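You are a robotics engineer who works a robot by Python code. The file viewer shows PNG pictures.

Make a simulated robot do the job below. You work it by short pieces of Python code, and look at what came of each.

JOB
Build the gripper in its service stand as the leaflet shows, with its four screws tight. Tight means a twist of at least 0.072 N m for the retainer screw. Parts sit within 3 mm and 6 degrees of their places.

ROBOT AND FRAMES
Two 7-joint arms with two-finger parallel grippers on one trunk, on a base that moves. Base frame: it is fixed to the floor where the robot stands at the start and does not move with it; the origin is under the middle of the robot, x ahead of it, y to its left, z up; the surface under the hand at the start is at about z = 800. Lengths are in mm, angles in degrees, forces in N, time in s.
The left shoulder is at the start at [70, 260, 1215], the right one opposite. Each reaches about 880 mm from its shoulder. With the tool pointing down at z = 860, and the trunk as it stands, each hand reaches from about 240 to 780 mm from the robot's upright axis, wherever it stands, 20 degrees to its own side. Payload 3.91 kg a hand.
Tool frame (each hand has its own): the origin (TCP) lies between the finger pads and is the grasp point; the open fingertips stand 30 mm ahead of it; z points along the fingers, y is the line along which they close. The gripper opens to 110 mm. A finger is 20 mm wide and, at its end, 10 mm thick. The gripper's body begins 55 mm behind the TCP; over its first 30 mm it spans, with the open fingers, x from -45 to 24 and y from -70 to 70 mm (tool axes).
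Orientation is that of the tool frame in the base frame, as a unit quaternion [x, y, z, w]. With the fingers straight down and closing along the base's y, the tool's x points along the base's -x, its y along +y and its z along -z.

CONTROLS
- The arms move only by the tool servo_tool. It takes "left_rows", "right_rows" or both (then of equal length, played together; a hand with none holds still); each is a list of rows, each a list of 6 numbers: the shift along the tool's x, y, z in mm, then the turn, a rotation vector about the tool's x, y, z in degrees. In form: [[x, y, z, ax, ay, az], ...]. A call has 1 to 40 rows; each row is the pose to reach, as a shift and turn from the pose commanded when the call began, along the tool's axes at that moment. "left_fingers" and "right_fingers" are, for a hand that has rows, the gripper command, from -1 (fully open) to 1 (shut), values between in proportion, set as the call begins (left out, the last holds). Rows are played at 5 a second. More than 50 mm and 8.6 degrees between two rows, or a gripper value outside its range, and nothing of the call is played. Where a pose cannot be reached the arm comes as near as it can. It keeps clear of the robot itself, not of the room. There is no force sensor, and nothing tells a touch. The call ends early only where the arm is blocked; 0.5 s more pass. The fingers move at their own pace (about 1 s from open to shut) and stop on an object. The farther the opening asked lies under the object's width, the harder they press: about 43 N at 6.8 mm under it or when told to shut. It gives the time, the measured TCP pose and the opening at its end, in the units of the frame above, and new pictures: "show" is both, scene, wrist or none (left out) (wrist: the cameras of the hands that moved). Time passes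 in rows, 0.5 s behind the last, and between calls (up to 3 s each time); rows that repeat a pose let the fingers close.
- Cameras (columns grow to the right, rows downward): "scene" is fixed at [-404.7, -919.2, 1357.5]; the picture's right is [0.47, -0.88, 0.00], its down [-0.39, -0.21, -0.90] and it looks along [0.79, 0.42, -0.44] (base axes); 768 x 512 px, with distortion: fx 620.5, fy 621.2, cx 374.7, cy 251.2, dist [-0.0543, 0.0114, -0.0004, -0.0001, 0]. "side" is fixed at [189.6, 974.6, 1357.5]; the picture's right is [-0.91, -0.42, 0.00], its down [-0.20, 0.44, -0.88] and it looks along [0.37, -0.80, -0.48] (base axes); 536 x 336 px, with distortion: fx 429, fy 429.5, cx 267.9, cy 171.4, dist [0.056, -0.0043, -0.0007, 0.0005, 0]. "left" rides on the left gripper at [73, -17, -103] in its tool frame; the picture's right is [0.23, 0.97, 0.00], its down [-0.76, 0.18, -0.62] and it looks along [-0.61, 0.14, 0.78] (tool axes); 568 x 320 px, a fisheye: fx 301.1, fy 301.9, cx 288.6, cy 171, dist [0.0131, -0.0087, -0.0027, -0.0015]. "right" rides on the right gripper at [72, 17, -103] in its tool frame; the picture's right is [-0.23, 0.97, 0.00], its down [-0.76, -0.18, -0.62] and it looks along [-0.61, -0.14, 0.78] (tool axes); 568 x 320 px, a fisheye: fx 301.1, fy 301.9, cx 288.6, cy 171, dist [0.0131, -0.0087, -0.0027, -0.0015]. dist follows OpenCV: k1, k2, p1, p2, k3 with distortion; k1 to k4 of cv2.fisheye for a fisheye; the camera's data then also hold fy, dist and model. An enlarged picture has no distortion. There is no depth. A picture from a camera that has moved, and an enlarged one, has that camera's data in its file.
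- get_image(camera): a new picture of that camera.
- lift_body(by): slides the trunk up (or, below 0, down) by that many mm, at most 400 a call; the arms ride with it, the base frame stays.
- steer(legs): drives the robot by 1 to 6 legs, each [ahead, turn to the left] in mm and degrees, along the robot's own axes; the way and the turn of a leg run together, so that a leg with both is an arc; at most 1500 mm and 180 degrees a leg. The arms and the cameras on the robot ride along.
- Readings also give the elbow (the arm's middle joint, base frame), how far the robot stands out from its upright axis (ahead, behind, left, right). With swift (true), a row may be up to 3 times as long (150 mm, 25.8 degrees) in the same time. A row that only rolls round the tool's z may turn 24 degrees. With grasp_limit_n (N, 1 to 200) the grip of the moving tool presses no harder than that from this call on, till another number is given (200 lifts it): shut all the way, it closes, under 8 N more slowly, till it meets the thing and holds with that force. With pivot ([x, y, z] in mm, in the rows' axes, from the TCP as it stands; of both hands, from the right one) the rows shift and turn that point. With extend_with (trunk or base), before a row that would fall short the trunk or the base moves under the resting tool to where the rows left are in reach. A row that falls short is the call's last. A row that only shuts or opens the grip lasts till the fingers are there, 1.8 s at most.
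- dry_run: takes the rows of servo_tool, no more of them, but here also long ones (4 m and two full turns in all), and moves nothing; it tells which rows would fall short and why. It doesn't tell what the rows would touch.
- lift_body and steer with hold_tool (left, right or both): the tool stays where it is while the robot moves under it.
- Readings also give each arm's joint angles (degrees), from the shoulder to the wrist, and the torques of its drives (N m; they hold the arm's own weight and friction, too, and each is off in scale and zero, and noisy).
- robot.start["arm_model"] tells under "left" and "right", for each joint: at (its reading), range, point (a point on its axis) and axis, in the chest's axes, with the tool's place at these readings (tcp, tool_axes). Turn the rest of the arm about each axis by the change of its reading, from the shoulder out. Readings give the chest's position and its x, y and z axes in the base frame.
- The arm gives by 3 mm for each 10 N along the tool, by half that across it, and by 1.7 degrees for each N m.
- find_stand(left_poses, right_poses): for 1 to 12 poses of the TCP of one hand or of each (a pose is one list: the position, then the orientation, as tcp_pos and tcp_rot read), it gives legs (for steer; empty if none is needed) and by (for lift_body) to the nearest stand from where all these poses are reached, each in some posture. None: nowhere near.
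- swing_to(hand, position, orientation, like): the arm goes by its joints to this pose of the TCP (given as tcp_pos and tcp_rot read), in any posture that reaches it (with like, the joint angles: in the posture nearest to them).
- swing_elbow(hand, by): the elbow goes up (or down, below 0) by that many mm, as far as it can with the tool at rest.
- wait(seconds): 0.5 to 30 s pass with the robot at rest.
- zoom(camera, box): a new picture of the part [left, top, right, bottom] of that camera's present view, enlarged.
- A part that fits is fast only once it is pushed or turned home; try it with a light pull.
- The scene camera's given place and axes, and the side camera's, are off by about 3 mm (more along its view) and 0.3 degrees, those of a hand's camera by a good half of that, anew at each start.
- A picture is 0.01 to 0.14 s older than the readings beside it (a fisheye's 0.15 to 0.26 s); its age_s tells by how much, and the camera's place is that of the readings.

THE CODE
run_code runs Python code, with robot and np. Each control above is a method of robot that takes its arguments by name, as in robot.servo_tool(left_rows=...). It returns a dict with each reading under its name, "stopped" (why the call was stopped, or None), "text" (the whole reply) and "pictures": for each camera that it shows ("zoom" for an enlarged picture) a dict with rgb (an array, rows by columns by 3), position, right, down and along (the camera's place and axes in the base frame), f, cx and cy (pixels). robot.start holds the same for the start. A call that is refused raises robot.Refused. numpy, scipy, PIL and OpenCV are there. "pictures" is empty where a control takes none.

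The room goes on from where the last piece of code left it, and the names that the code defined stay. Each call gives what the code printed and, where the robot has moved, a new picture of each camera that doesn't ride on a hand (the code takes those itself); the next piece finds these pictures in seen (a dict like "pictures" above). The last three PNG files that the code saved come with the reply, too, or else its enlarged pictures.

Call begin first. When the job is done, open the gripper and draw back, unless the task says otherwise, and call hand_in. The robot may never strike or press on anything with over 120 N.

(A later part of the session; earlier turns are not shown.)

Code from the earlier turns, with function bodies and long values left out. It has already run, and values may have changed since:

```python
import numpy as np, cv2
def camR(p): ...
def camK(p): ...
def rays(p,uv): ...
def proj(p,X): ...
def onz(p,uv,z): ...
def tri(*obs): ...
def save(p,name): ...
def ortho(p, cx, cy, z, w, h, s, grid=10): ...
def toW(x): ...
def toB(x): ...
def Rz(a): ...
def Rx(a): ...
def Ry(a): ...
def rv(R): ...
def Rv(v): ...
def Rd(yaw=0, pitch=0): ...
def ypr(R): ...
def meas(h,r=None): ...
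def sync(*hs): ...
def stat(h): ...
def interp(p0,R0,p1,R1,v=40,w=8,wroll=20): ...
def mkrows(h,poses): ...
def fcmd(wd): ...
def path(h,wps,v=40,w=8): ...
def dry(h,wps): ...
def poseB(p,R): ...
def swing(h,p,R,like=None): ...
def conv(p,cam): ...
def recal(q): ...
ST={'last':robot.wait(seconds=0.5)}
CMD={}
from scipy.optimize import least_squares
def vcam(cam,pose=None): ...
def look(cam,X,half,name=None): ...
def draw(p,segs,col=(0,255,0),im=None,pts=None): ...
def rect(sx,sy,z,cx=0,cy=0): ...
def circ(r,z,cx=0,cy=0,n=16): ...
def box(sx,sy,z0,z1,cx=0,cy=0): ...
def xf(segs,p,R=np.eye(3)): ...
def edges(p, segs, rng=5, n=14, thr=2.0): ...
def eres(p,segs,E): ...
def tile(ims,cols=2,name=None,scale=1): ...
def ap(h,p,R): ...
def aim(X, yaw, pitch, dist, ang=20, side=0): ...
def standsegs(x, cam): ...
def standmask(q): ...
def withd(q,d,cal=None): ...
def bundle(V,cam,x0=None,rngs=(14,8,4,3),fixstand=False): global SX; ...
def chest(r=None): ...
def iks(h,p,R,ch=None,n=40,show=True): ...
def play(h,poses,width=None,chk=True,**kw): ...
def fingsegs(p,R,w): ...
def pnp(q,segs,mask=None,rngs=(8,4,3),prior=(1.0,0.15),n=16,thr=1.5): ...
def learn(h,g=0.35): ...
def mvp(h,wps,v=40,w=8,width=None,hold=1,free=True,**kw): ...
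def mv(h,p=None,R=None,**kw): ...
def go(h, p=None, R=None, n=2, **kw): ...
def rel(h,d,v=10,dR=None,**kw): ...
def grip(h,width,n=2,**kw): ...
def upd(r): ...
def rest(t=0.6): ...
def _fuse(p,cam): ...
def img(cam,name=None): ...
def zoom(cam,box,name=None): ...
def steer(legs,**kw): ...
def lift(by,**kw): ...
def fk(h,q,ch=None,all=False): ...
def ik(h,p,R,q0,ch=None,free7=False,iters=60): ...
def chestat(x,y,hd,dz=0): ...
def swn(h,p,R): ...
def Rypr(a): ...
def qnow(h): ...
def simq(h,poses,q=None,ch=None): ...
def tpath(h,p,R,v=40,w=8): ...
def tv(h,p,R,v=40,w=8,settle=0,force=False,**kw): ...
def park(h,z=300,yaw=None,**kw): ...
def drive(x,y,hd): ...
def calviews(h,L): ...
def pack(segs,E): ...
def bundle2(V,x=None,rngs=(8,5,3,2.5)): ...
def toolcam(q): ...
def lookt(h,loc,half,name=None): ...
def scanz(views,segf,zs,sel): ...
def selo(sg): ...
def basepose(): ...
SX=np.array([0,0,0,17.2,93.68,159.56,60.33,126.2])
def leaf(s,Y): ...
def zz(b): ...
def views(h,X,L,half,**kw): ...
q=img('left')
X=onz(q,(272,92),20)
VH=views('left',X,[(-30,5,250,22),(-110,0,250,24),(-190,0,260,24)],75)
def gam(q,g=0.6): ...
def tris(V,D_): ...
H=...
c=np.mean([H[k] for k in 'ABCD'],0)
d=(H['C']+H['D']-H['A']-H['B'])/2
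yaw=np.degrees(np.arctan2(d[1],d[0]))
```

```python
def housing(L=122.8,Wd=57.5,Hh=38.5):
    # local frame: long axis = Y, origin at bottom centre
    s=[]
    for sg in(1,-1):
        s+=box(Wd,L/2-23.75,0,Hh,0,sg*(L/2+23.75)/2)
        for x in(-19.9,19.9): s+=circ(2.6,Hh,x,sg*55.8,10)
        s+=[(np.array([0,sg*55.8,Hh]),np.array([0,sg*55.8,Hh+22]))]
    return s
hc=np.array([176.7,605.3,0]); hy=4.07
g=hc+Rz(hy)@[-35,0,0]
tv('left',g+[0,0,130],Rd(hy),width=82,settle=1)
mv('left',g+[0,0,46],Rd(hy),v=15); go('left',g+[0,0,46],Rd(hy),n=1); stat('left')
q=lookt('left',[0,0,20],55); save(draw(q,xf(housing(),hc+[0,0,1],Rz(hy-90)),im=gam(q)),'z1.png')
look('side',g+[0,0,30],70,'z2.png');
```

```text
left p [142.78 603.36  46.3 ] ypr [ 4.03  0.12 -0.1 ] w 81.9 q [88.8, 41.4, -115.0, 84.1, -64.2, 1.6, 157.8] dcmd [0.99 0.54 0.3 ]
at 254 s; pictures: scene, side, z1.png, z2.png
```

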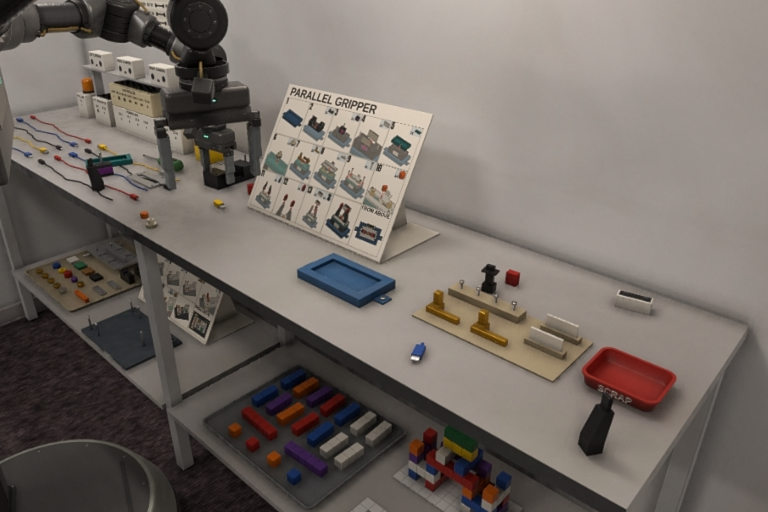

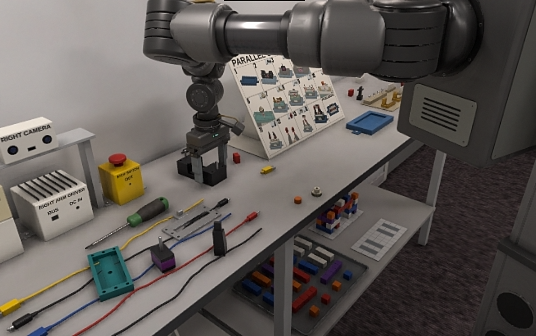

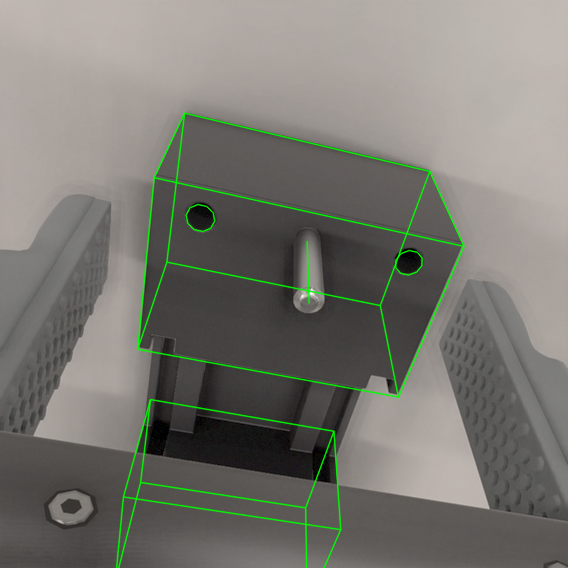

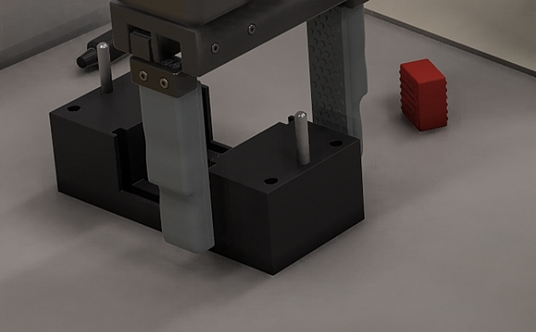

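```python
lib9=r'''
def fitpose(V,segsL,p,R,sig=(1,1,1,1,1,1),rngs=(8,5,3),n=10,thr=1.0,ver=True):
    # V: views; segsL: list (per view) or one list of local segments; returns p,R
    if not isinstance(segsL[0],list): segsL=[segsL]*len(V)
    p=np.asarray(p,float); d=np.zeros(6); sig=np.array(sig,float)
    for rng in rngs:
        Pk=[]
        for q,sg in zip(V,segsL):
            E=edges(q,xf(sg,p+d[:3],Rv(d[3:])@R),rng,n,thr)
            if not E: continue
            I,T,U,N=pack(sg,E); A=np.array([s[0] for s in sg]); B=np.array([s[1] for s in sg]); Pk.append((q,A[I]+(B[I]-A[I])*T,U,N))
        def res(d):
            Rr=Rv(d[3:])@R; return np.concatenate([((proj(q,X@Rr.T+p+d[:3])-U)*N).sum(1) for q,X,U,N in Pk])
        def f(d):
            r=res(d)/0.7; return np.r_[np.sign(r)*np.sqrt(np.log1p(r*r))*0.6,d/sig]
        d=least_squares(f,d).x
    r=res(d)
    if ver: print('fit d',d,'n',len(r),'med %.2f'%np.median(np.abs(r)),'inl %.2f'%(np.abs(r)<1.2).mean())
    return p+d[:3],Rv(d[3:])@R
def inhand(h,p,R,pose=None):
    tp,tR=pose or meas(h); return tR.T@(np.asarray(p,float)-tp),tR.T@R
def toolfor(ih,p,R):
    tR=R@ih[1].T; return np.asarray(p,float)-tR@ih[0],tR
def objat(h,ih,pose=None):
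    tp,tR=pose or meas(h); return tp+tR@ih[0],tR@ih[1]
def V3(*a): return np.array(a,float)
def seg(a,b): return (np.array(a,float),np.array(b,float))
def gam(q,g=0.6):
    im=q['rgb'] if isinstance(q,dict) else q
    return (255*(im/255.)**g).astype(np.uint8)
def ov(q,segs,g=0.7,col=(0,255,0),pts=None): return draw(q,segs,col,gam(q,g),pts)
'''
open('lib9.py','w').write(lib9); exec(lib9)
print(grip('left',0,8,grasp_limit_n=45))
ih=inhand('left',hc+[0,0,1],Rz(hy+90))
rel('left',[0,0,15],v=5); rel('left',[0,0,60],v=15); stat('left')
q=toolcam(lookt('left',[0,0,20],50))
Hh=38.5
hvis=rect(57.5,37.65,Hh,0,42.575)+circ(2.6,Hh,-19.9,55.8,8)+circ(2.6,Hh,19.9,55.8,8)+[seg([-28.75,61.4,0],[28.75,61.4,0]),seg([-28.75,61.4,0],[-28.75,61.4,Hh]),seg([28.75,61.4,0],[28.75,61.4,Hh])]
ih2=fitpose([q],hvis,*ih); print(ih2[0],rv(ih2[1]@ih[1].T))
save(ov(q,xf(housing(),*ih2)),'z1.png')
```

```text
57.7
left p [143.19 601.81 121.5 ] ypr [ 4.03 -0.    0.  ] w 57.7 q [96.3, 43.5, -111.6, 89.3, -72.8, 4.8, 160.1] dcmd [ 1.4  -1.01  0.5 ]
fit d [-0.35  0.92  1.07  0.   -0.01  0.19] n 226 med 1.04 inl 0.57
[-33.8    0.08  45.64] [ 0.   -0.01  0.19]
at 259 s; pictures: scene, side, z1.png
```

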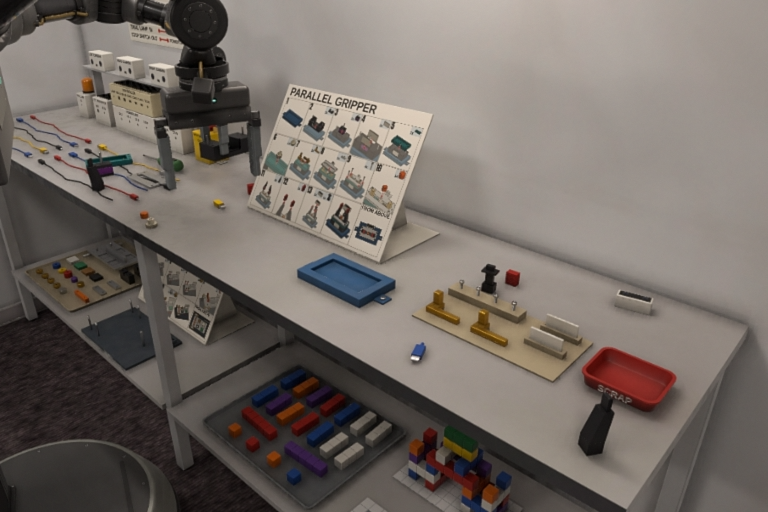

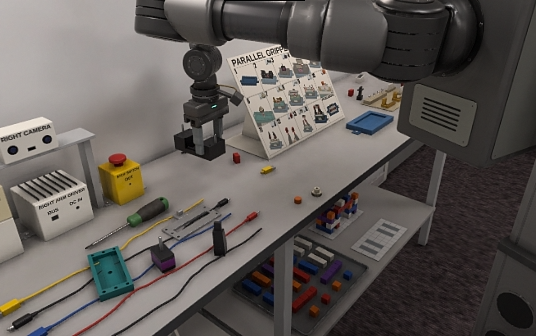

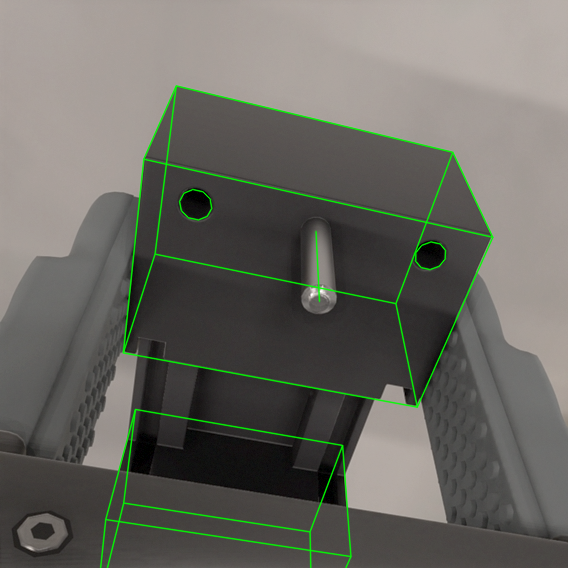

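```python
def housing(L=124,Wd=58,Hh=38.5):
    s=[]
    for sg in(1,-1):
        s+=box(Wd,L/2-24,0,Hh,0,sg*(L/2+24)/2)
        for x in(-20.1,20.1): s+=circ(2.6,Hh,x,sg*56.3,10)
        s+=[(np.array([0,sg*56.3,Hh]),np.array([0,sg*56.3,Hh+22]))]
    return s
hvis=rect(58,38,Hh,0,43)+circ(2.6,Hh,-20.1,56.3,8)+circ(2.6,Hh,20.1,56.3,8)+[seg([-29,62,0],[29,62,0]),seg([-29,62,0],[-29,62,Hh]),seg([29,62,0],[29,62,Hh])]
ih=fitpose([q],hvis,*ih2,sig=(2,2,2,0.5,0.5,0.5)); print(ih[0],ypr(ih[1]))
mv('left',[100,620,220]); park('left',z=280)
drive(-510,0,0)
tp,tR=toolfor(ih,[0,0,60],np.eye(3)); print(tp,ypr(tR))
tv('left',tp+[0,0,60],tR); go('left',tp,tR)
p,R=aim([0,-30,20],90,15,250,22); print(p); tv('right',p,R)
a=look('right',[0,-20,30],70); b=lookt('left',[0,0,50],80)
S_=standsegs(SX,None); o=objat('left',ih)
tile([ov(a,S_+xf(housing(),*o)),ov(b,S_+xf(housing(),*o))],2,'z1.png');
```

```text
fit d [-0.94  0.24  1.13 -0.06  0.15 -0.1 ] n 221 med 0.86 inl 0.57
[-34.74   0.31  46.77] [-89.95   0.04  -0.25]
base [-504.28  449.48  -91.38]
base [-510.62    2.6   -91.18]
base [-515.86    0.9    -0.48]
[ -0.31  34.95 106.62] [-89.95   0.25  -0.04]
[ -0.   -84.25 138.8 ]
at 285 s; pictures: scene, side, z1.png
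```

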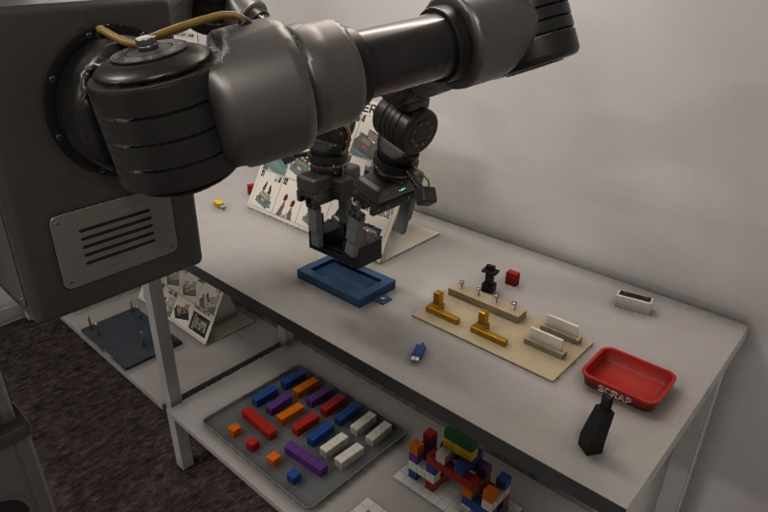

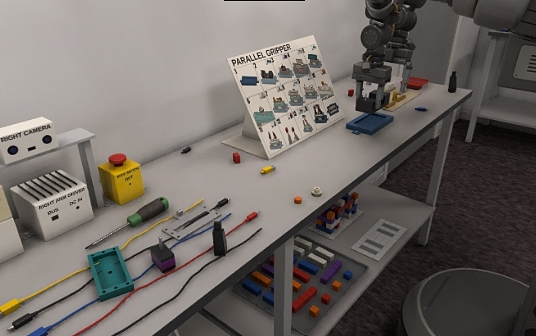

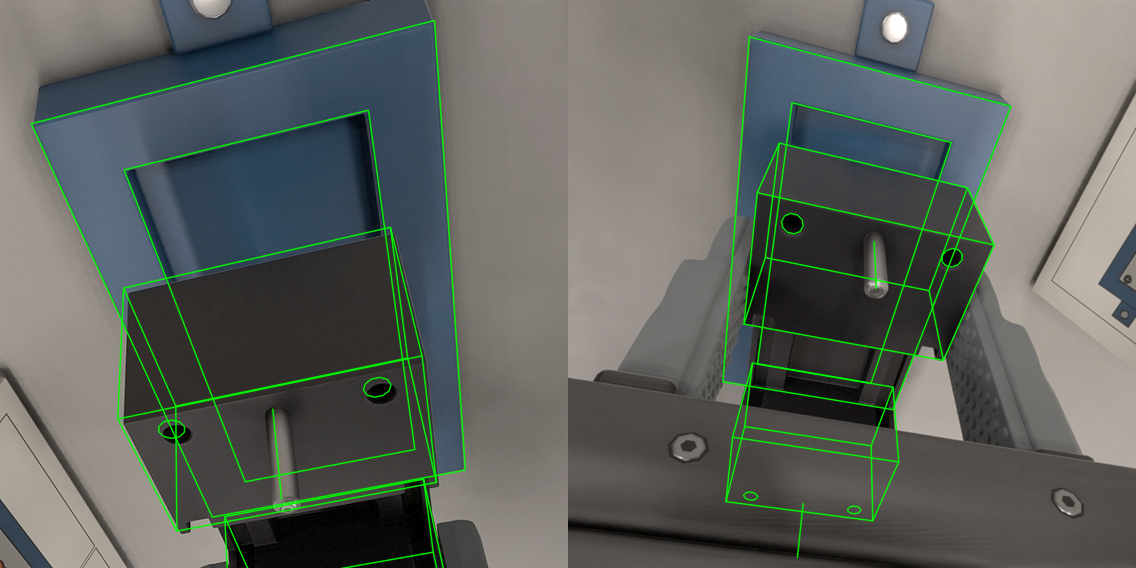

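```python
lib10=r'''
def B_(sx,sy,z0,z1,cx=0,cy=0): return (np.zeros(3),np.eye(3),V3(cx-sx/2,cy-sy/2,z0),V3(cx+sx/2,cy+sy/2,z1))
def xb(bs,p,R=np.eye(3)): return [(np.asarray(p,float)+R@b[0],R@b[1],b[2],b[3]) for b in bs]
def handboxes(h,pose=None,w=None):
    w=ST['last'][h+'_width'] if w is None else w; bs=[B_(71,144,-140,-53.5,-10.5)]
    for s in(1,-1): bs+=[B_(23,13,0,31.5,0,s*(w/2+5)),B_(25,19,-55,1,0,s*(w/2+8))]
    return xb(bs,*(pose or meas(h)))
def hands(): return handboxes('left')+handboxes('right')
def visible(q,X,occ):
    X=np.asarray(X,float).reshape(-1,3); ok=np.ones(len(X),bool); o=q['position']
    for p,R,lo,hi in occ:
        a=(o-p)@R; d=(X-p)@R-a; L=np.linalg.norm(d,axis=1); d=np.where(np.abs(d)<1e-9,1e-9,d)
        t1=(lo+0.1-a)/d; t2=(hi-0.1-a)/d; tn=np.minimum(t1,t2).max(1); tf=np.maximum(t1,t2).min(1)
        ok&=~((tn<tf)&(tf>0)&(tn<1-0.3/L))
    return ok
def vsegs(q,segs,occ,p=np.zeros(3),R=np.eye(3),step=6.,minlen=1.5):
    # visible pieces of the (local) segments
    out=[]
    for a,b in segs:
        L=np.linalg.norm(b-a); n=max(2,int(np.ceil(L/1.0))); P=a+(b-a)*np.linspace(0,1,n+1)[:,None]; v=visible(q,P@R.T+p,occ); i=0
        while i<n:
            if v[i] and v[i+1]:
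                j=i+1
                while j<n and v[j+1] and (j-i)*L/n<step*4: j+=1
                if (j-i)*L/n>=min(minlen,L*0.9): out.append((P[i],P[j]))
                i=j
            else: i+=1
    return out
STANDB=[B_(93.68,159.56,0,9.1),B_(16.67,159.56,0,17.2,38.5),B_(16.67,159.56,0,17.2,-38.5),B_(93.68,16.68,0,17.2,0,71.44),B_(93.68,16.68,0,17.2,0,-71.44)]
STANDS=rect(93.68,159.56,17.2)+rect(60.33,126.2,17.2)
def fixcam(q,segs,occ,prior=(0.6,0.06),rngs=(8,5,3),ver=True):
    sg=vsegs(q,segs,occ); c,d,e=pnp(q,sg,None,rngs,prior,n=5,thr=1.0); c['_g']=q['_g']
    if ver: print('fixcam',q['cam'],d,round(e,2),len(sg))
    return c
def ovv(q,segs,occ,g=0.7,col=(0,255,0),im=None): return draw(q,vsegs(q,segs,occ),col,gam(q,g) if im is None else im)
'''
open('lib10.py','w').write(lib10); exec(lib10)
HB=[B_(58,38,0,38.5,0,43),B_(58,38,0,38.5,0,-43),B_(58,48,0,13)]
p,R=aim([0,-45,20],90,15,250,22); tv('right',p,R)
tp,tR=toolfor(ih,[0,0,21],np.eye(3)); mv('left',tp,tR,v=10); go('left',tp,tR,n=1)
a=look('right',[0,-45,30],55); b=lookt('left',[25,0,40],55); s=look('scene',[0,0,30],65)
o=objat('left',ih); occ=hands()+xb(HB,*o)+STANDB
V=[fixcam(q,STANDS,occ) for q in(a,b,s)]
hs=[x for x in housing() if abs(x[0][0])+abs(x[1][0])>0.1]
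o2=fitpose(V,[vsegs(q,hs,occ,*o) for q in V],*o,n=5); print(o2[0],rv(o2[1]))
occ=hands()+xb(HB,*o2)+STANDB
tile([ovv(q,STANDS+xf(housing(),*o2),occ) for q in V[:2]],2,'z1.png'); save(ovv(V[2],STANDS+xf(housing(),*o2),occ),'z2.png')
```

```text
fixcam right [ 0.46 -1.76  0.23  0.01 -0.01  0.03] 0.35 27
fixcam left [-0.1   0.1   0.77 -0.03 -0.    0.04] 0.17 16
fixcam scene [ 0.78  1.07 -0.02 -0.06 -0.01  0.02] 0.77 26
fit d [-0.92 -0.7   0.62 -0.09  0.44 -0.01] n 639 med 0.64 inl 0.76
[ 0.15  0.69 23.21] [-0.43  0.56  0.12]
at 289 s; pictures: scene, side, z1.png, z2.png
```

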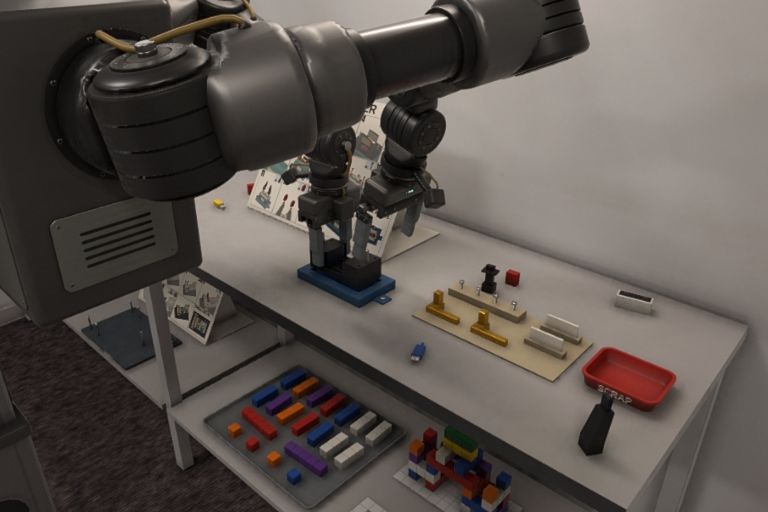

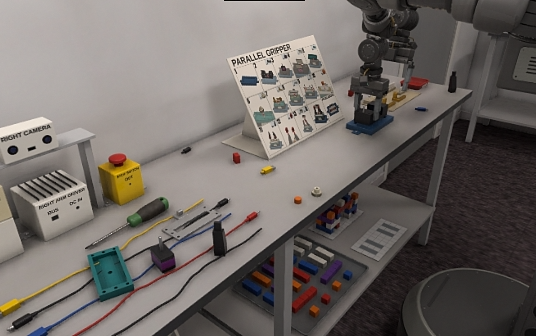

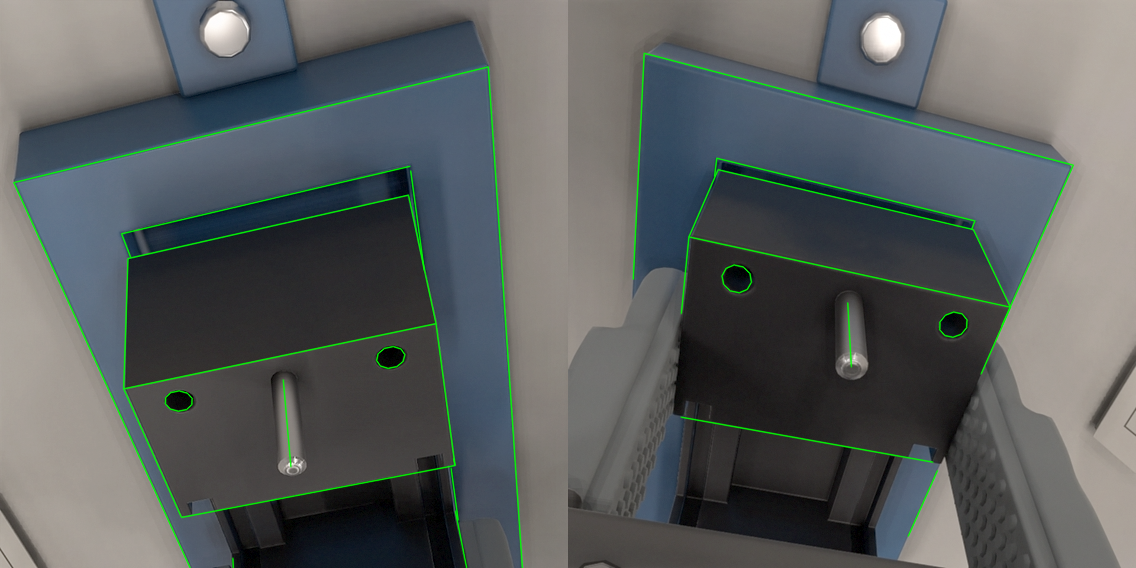

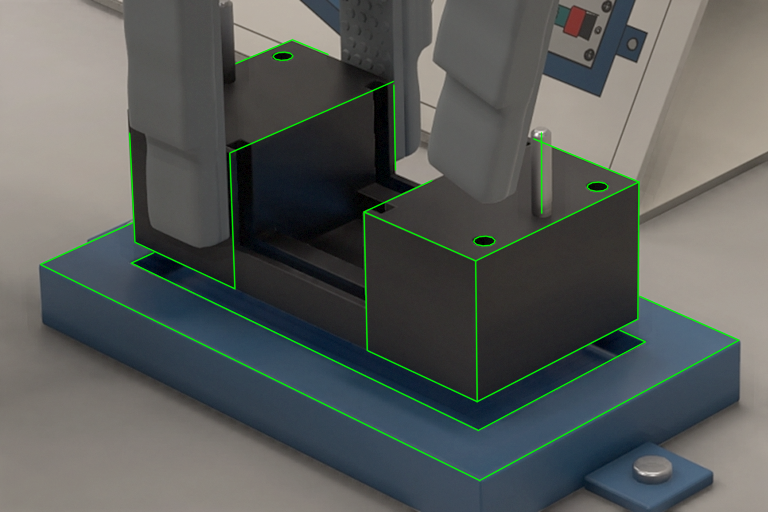

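```python
lib11=r'''
def descend(h,total,step=2.,thr=2.5,v=2.,ver=True,axis=(0,0,-1)):
    axis=V3(*axis); done=0; log=[]
    while done<total-1e-6:
        s=min(step,total-done); rel(h,axis*s,v=v,hold=1); done+=s
        dv=meas(h)[0]-CMD[h][0]; log.append((round(done,1),*dv.round(1).tolist()))
        if -dv@axis>thr: break
    if ver: print('descend',log,'tilt',rv(meas(h)[1]@CMD[h][1].T))
    return done
def correct(h,cur,tgt,gain=1.,v=3):
    # move so that object at pose cur goes to pose tgt
    dR=tgt[1]@cur[1].T; p,R=CMD[h]; pn=np.asarray(tgt[0],float)+dR@(p-cur[0])
    return mv(h,pn,dR@R,v=v,free=False)
'''
open('lib11.py','w').write(lib11); exec(lib11)
correct('left',o2,([0,0,21],np.eye(3)))
descend('left',14,thr=3)
s=look('scene',[0,0,30],65); s=fixcam(s,STANDS,occ)
o=(V3(0,0,9.5),np.eye(3)); occ=hands()+xb(HB,*o)+STANDB
o2=fitpose([s],vsegs(s,hs,occ,*o),*o,n=5,sig=(0.5,0.5,2,0.5,0.5,0.5)); print(o2[0],rv(o2[1]))
save(ovv(s,STANDS+xf(housing(),*o2),occ),'z2.png')
```

```text
descend [(2.0, 0.4, -0.3, 2.2), (4.0, -0.4, 0.2, 2.4), (6.0, 0.4, 0.7, 4.2)] tilt [-0.24  0.43  0.1 ]
fixcam scene [ 0.69  1.01  0.02 -0.03  0.01  0.02] 0.85 26
fit d [-0.57  0.29  2.39  0.4  -0.13  0.29] n 97 med 0.70 inl 0.63
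[-0.57  0.29 11.89] [ 0.4  -0.13  0.29]
at 292 s; pictures: scene, side, z2.png
```

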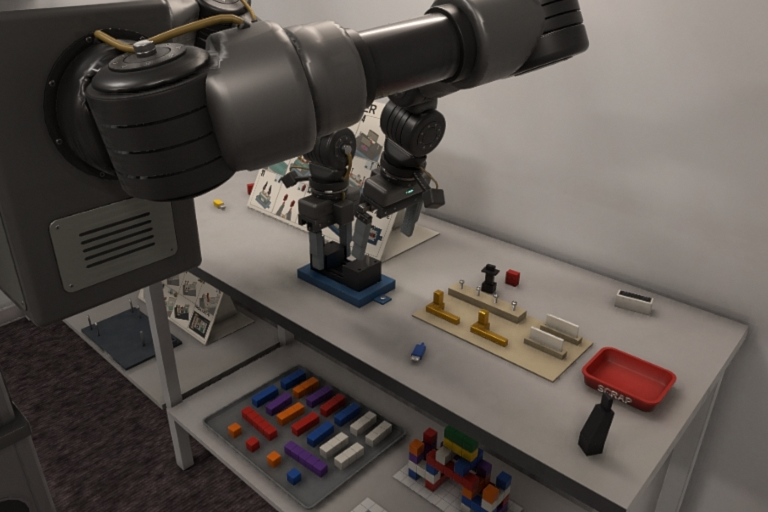

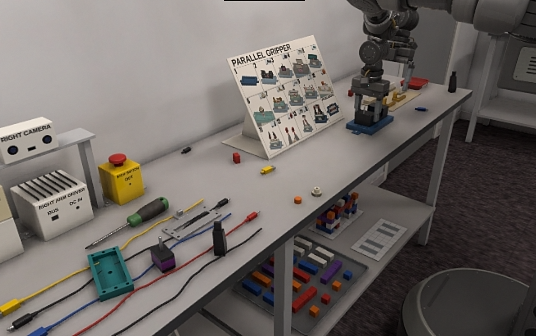

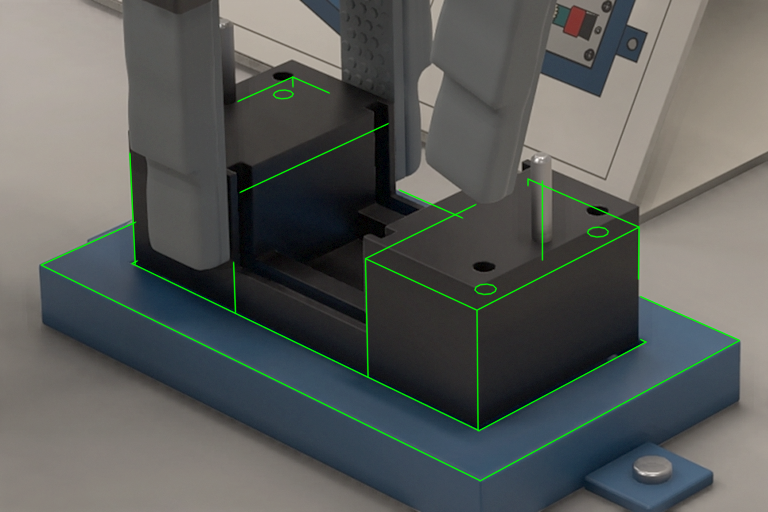

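```python
def measure(o,V,model,boxes,occ0,fixsegs,sig=(1,1,1,0.5,0.5,0.5),rngs=(8,5,3),fix=True):
    occ=hands()+xb(boxes,*o)+occ0
    V=[fixcam(q,fixsegs,occ) for q in V] if fix else V
    o2=fitpose(V,[vsegs(q,model,occ,*o) for q in V],*o,n=5,sig=sig,rngs=rngs); print('pose',o2[0],rv(o2[1]))
    occ=hands()+xb(boxes,*o2)+occ0
    return o2,V,[ovv(q,fixsegs+xf(model,*o2),occ) for q in V]
a=look('right',[0,-60,20],42); b=lookt('left',[25,0,45],42); s=look('scene',[0,0,30],65)
o2,V,ims=measure((V3(0,0,17.5),np.eye(3)),[a,b,s],hs,HB,STANDB,STANDS)
tile([gam(a),gam(b)],2,'z1.png'); tile(ims[:2],2,'z2.png'); stat('left')
```

```text
fixcam right [-0.14  0.1  -0.54 -0.01  0.01 -0.01] 0.61 23
fixcam left [-0.39 -0.19  0.03 -0.01  0.02  0.01] 0.27 14
fixcam scene [ 0.67  1.01  0.01 -0.03  0.01  0.01] 0.86 26
fit d [-1.08 -0.32  0.41  0.04  0.17  0.04] n 546 med 0.76 inl 0.68
pose [-1.08 -0.32 17.91] [0.04 0.17 0.04]
left p [-0.45 34.62 64.  ] ypr [-89.98   0.07   0.09] w 57.7 q [96.1, -0.8, -123.1, 86.9, -57.0, 7.7, 88.5] dcmd [0.38 0.7  4.35]
at 292 s; pictures: z1.png, z2.png
```

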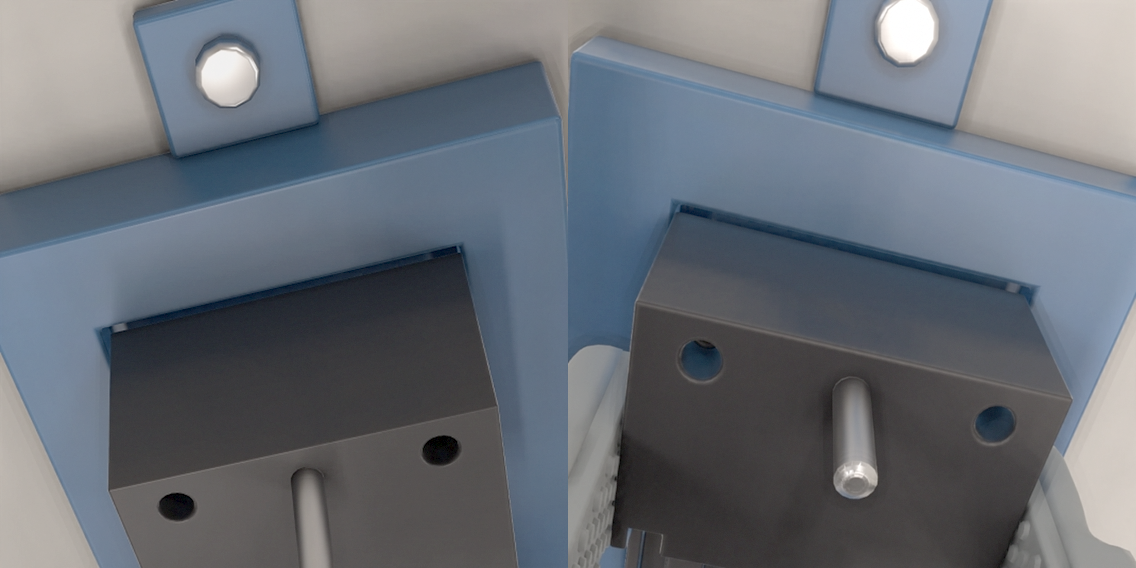

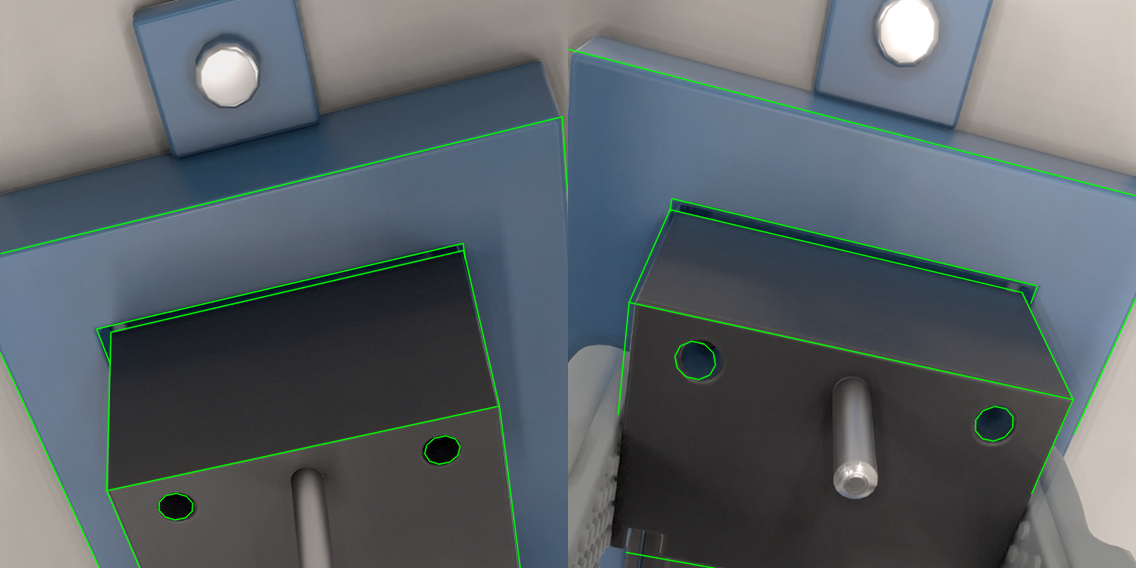

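```python
lib12=r'''
def appr(h,p,R,lat=2.5,up=4.):
    p=np.asarray(p,float); c=CMD[h]
    ps=[(c[0]+[0,0,up*0.6],c[1]),(p+[lat,lat,up],R),(p+[lat,lat,up],R),(p+[0,0,up*0.75],R),(p+[0,0,up*0.4],R),(p,R),(p,R)]
    return play(h,ps,chk=False)
def recorrect(h,cur,tgt,rot=True,**kw):
    dR=tgt[1]@cur[1].T if rot is True else (np.eye(3) if not rot else Rz(rv(tgt[1]@cur[1].T)[2])); p,R=CMD[h]
    return appr(h,np.asarray(tgt[0],float)+dR@(p-cur[0]),dR@R,**kw)
def fitpose(V,segsL,p,R,sig=(1,1,1,1,1,1),rngs=(8,5,4),n=10,thr=1.0,ver=True,sc=1.6):
    if not isinstance(segsL[0],list): segsL=[segsL]*len(V)
    p=np.asarray(p,float); d=np.zeros(6); sig=np.array(sig,float)
    for rng in rngs:
        Pk=[]
        for q,sg in zip(V,segsL):
            E=edges(q,xf(sg,p+d[:3],Rv(d[3:])@R),rng,n,thr)
            if not E: continue
            I,T,U,N=pack(sg,E); A=np.array([s[0] for s in sg]); B=np.array([s[1] for s in sg]); Pk.append((q,A[I]+(B[I]-A[I])*T,U,N))
        def res(d):
            Rr=Rv(d[3:])@R; return np.concatenate([((proj(q,X@Rr.T+p+d[:3])-U)*N).sum(1) for q,X,U,N in Pk])
        def f(d):
            r=res(d)/sc; return np.r_[np.sign(r)*np.sqrt(np.log1p(r*r)),d/sig]
        d=least_squares(f,d).x
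    r=res(d)
    if ver: print('fit d',d,'n',len(r),'med %.2f'%np.median(np.abs(r)),'inl %.2f'%(np.abs(r)<1.2).mean())
    return p+d[:3],Rv(d[3:])@R
'''
open('lib12.py','w').write(lib12); exec(lib12)
hs=[x for x in housing(123.5,57.5,38.4) if abs(x[0][0])+abs(x[1][0])>0.1]
rel('left',[0,0,7],v=3); appr('left',*CMD['left'])
for it in range(3):
    a=look('right',[0,-60,20],48); b=lookt('left',[25,0,45],48); s=look('scene',[0,0,30],65)
    o=objat('left',ih) if it==0 else (V3(0,0,21),np.eye(3))
    o2,V,ims=measure(o,[a,b,s],hs,HB,STANDB,STANDS); print('dcmd',meas('left')[0]-CMD['left'][0])
    if np.abs(o2[0][:2]).max()<0.2: break
    recorrect('left',o2,([0,0,21],np.eye(3)),rot='z')
tile(ims[:2],2,'z2.png');
```

```text
fixcam right [-0.25 -1.35 -0.13 -0.01  0.01  0.04] 0.3 21
fixcam left [-0.14  0.4   0.9   0.01 -0.01  0.01] 0.12 18
fixcam scene [ 0.83  1.13  0.   -0.06 -0.01  0.03] 0.71 26
fit d [-0.65  0.47  1.2  -0.27  0.12 -0.08] n 583 med 0.86 inl 0.67
pose [ 0.11 -1.24 21.6 ] [ 0.05 -0.4  -0.02]
dcmd [ 0.81 -0.95  0.55]
fixcam right [-0.2  -1.22 -0.2  -0.01  0.02  0.04] 0.31 23
fixcam left [-0.75  0.5   0.71  0.    0.02  0.  ] 0.4 15
fixcam scene [ 0.53  0.85  0.07 -0.05 -0.01  0.03] 0.79 26
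fit d [-0.52  0.84 -0.36  0.05 -0.42  0.  ] n 572 med 0.96 inl 0.61
pose [-0.52  0.84 20.64] [ 0.05 -0.42  0.  ]
dcmd [ 0.18 -0.52  0.55]
fixcam right [-0.36 -1.41 -0.17 -0.01  0.01  0.03] 0.41 23
fixcam left [-0.27  0.4   0.84  0.    0.    0.05] 0.14 15
fixcam scene [ 0.74  1.08  0.02 -0.05 -0.01  0.03] 0.73 26
fit d [-0.16 -0.25  0.3   0.06 -0.42  0.  ] n 575 med 0.93 inl 0.64
pose [-0.16 -0.25 21.3 ] [ 0.06 -0.42  0.  ]
dcmd [-0.23 -0.89 -0.12]
at 302 s; pictures: scene, side, z2.png
```

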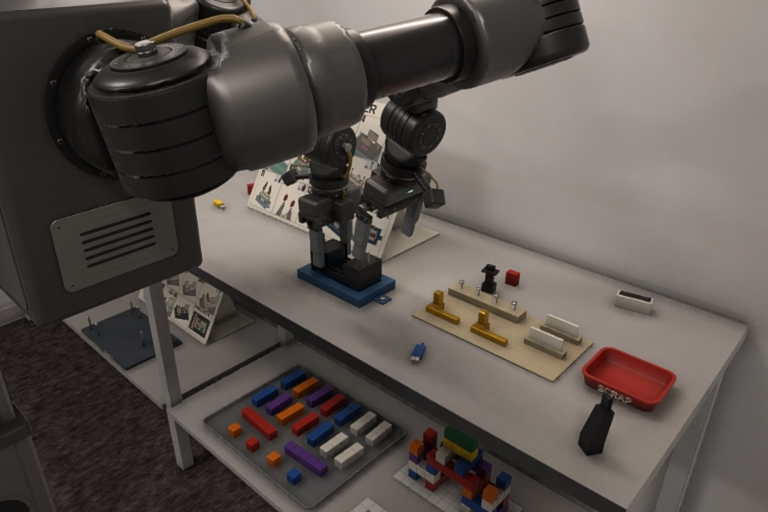

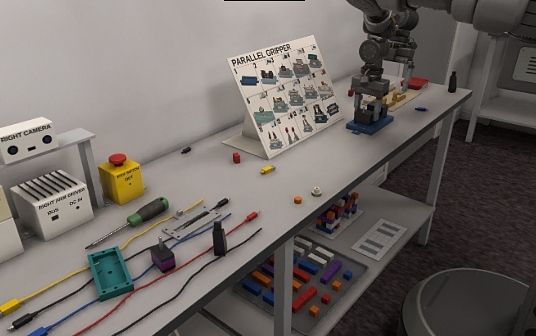

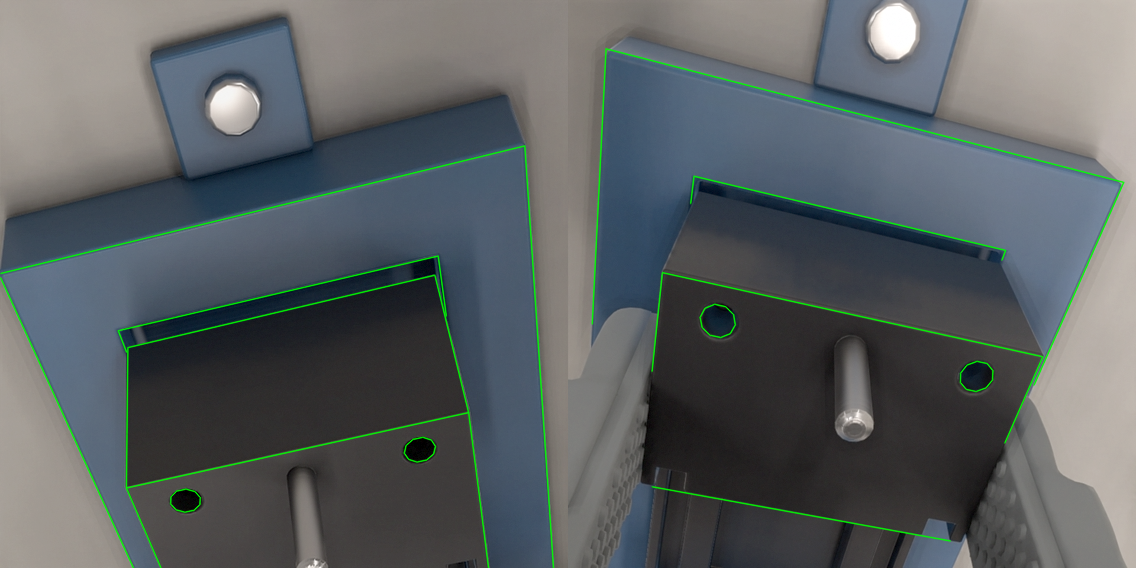

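```python
d=descend('left',15,step=2.5,thr=3.2)
a=look('right',[0,-60,20],48); b=lookt('left',[25,0,45],48); s=look('scene',[0,0,30],65)
o2,V,ims=measure(objat('left',ih),[a,b,s],hs,HB,STANDB,STANDS); tile(ims[:2],2,'z2.png');
```

```text
descend [(2.5, 0.7, -0.6, 1.1), (5.0, 0.1, -0.4, 0.7), (7.5, 0.8, -1.0, 0.5), (10.0, 0.7, -0.6, 0.7), (12.5, 2.1, -0.7, 3.2), (15.0, 2.2, -0.8, 5.6)] tilt [-0.22  0.27  0.09]
fixcam right [-0.4  -0.36  0.14  0.01  0.04  0.09] 0.31 23
fixcam left [-1.12  0.11 -0.05  0.01  0.02  0.  ] 0.13 16
fixcam scene [ 0.66  0.93 -0.04  0.    0.03 -0.01] 0.87 26
fit d [-1.98  0.59  0.09 -0.18  0.26  0.03] n 546 med 0.77 inl 0.65
pose [ 0.49 -0.38 10.05] [ 0.03 -0.04  0.  ]
at 307 s; pictures: scene, side, z2.png
```

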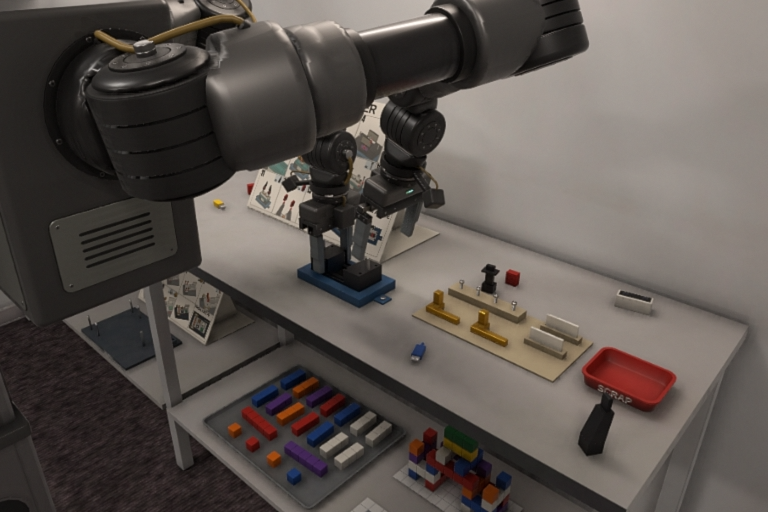

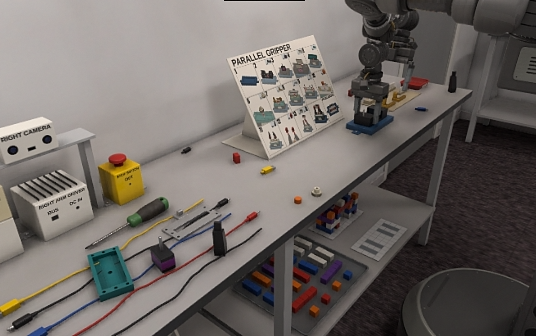

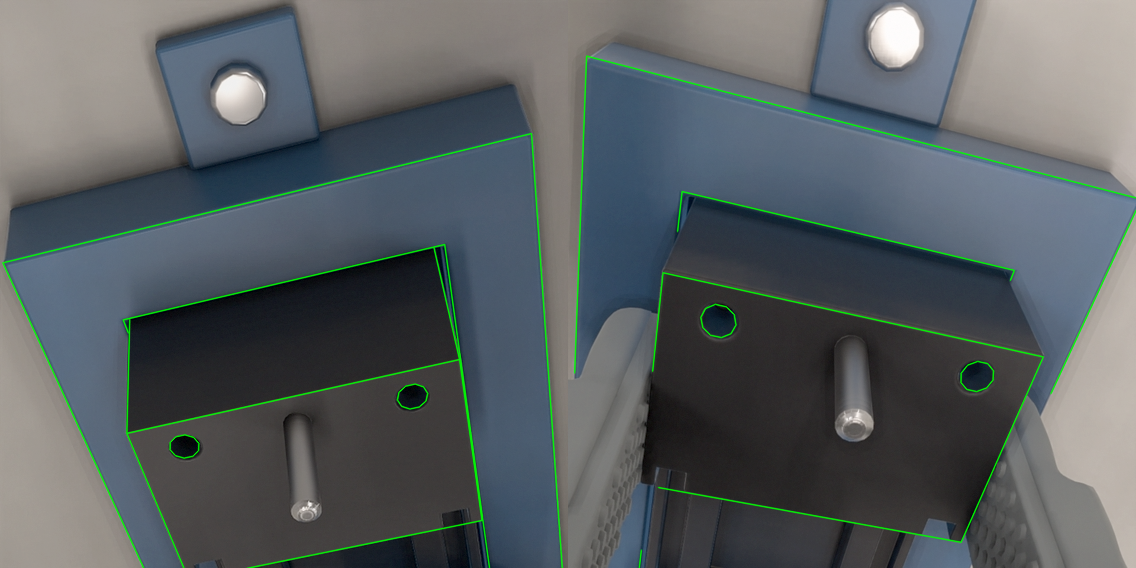

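```python
rel('left',[0,0,4],v=2); print(grip('left',80,5))
rel('left',[0,0,70],v=15); park('left',z=280,width=110)
o=(V3(0.3,-0.3,10),np.eye(3))
VHs=views('right',[0,0,35],[(90,0,230,22),(20,5,220,22),(180,0,220,22),(270,0,230,22)],85)
park('right',z=280)
s=look('scene',[0,0,30],65)
# hands have moved since the pictures: use each picture's own tool pose for occlusion
def hocc(q): return handboxes(q['cam'],q['tool'],q['w']) if 'tool' in q else []
V=[fixcam(q,STANDS,hocc(q)+xb(HB,*o)+STANDB) for q in VHs+[s]]
oH=fitpose(V,[vsegs(q,hs,hocc(q)+xb(HB,*o)+STANDB,*o) for q in V],*o,n=5); print(oH[0],rv(oH[1])); VHs=V
tile([gam(v) for v in V[:4]],2,'z1.png');
```

```text
79.3
fixcam right [-0.34  0.77 -0.05  0.06  0.03 -0.01] 0.14 27
fixcam right [-0.68  0.17 -0.24 -0.   -0.05  0.05] 0.34 28
fixcam right [ 0.49  0.82  0.02 -0.    0.06 -0.02] 0.52 26
fixcam right [-0.03 -0.16 -1.1  -0.01 -0.01 -0.02] 0.06 29
fixcam scene [ 0.55  0.93 -0.08  0.    0.03 -0.02] 0.56 26
fit d [ 0.27  1.06 -0.33 -0.01  0.09  0.01] n 1583 med 0.59 inl 0.73
[0.57 0.76 9.67] [-0.01  0.09  0.01]
at 335 s; pictures: scene, side, z1.png
```

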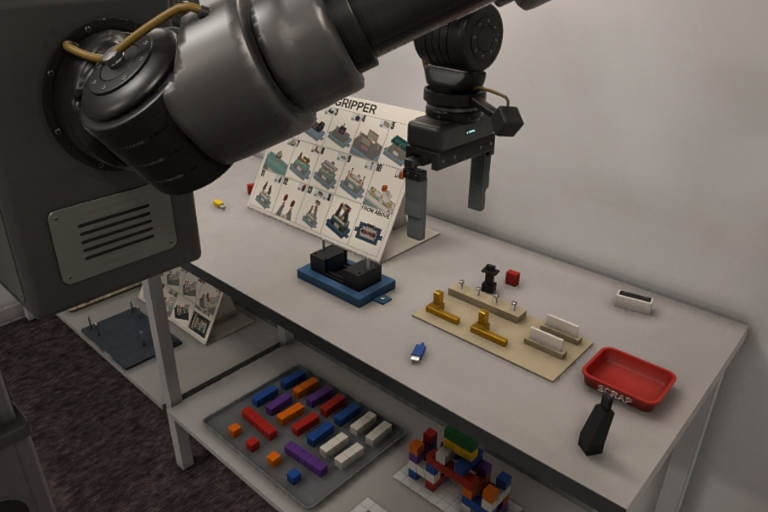

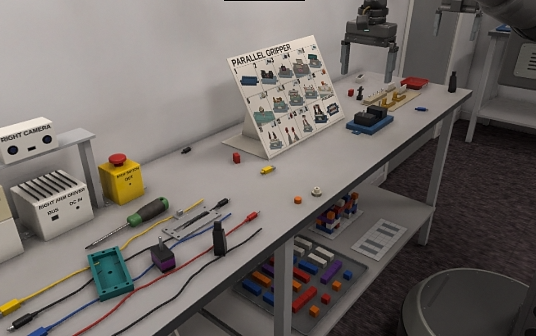

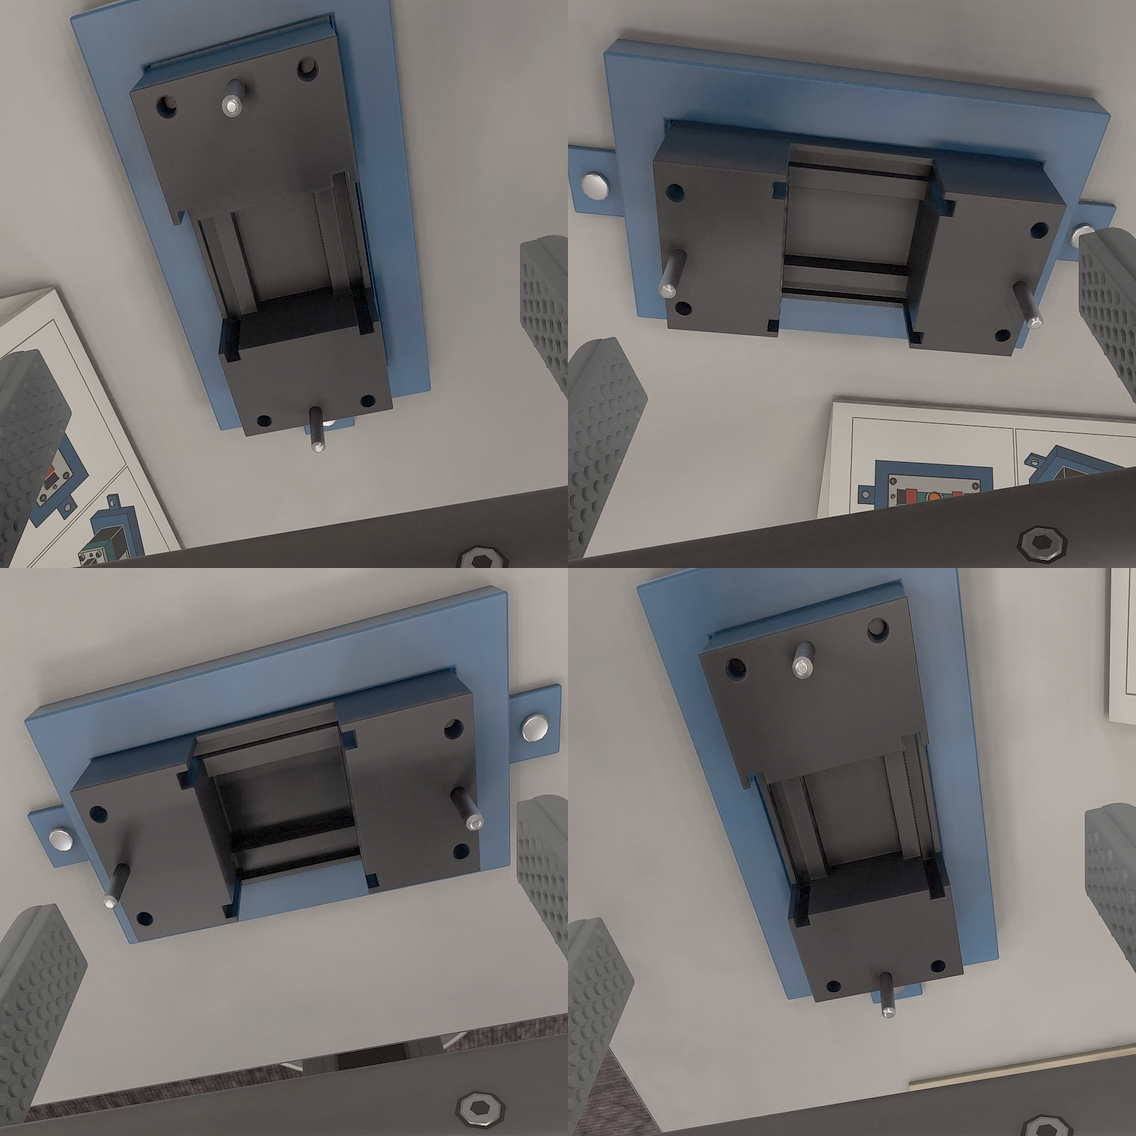

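```python
print(housing and oH)
T=tris(VHs[:4],dict(r1=[(257,314),None,None,None] and [(257,314),(908-568,275),None,None] if False else [(257,314),(908-568,275),None,None],))
def orth(q,c,z,w,h,s=8,grid=5,g=0.55):
    return ortho(dict(q,rgb=gam(q,g)),c[0],c[1],z,w,h,s,grid)
tile([orth(VHs[1],oH[0],48.1,70,70),orth(VHs[0],oH[0],48.1,70,70)],2,'z1.png')
tile([orth(VHs[1],oH[0],22.6,70,70),orth(VHs[2],oH[0],22.6,70,70)],2,'z2.png')
drive(-505,700,-20)
tv('left',[-20,860,230],Rd(-50)); img('left','z3.png');
```

```text
(array([0.57, 0.76, 9.67]), array([[ 1., -0.,  0.],
       [ 0.,  1.,  0.],
       [-0., -0.,  1.]]))
r1 [15.37 24.66 21.89] [0.8, 0.8]
base [-510.25    0.42  -90.48]
base [-503.55  709.51  -91.48]
base [-503.77  706.04  -18.48]
at 352 s; pictures: scene, side, z1.png, z2.png, z3.png
```

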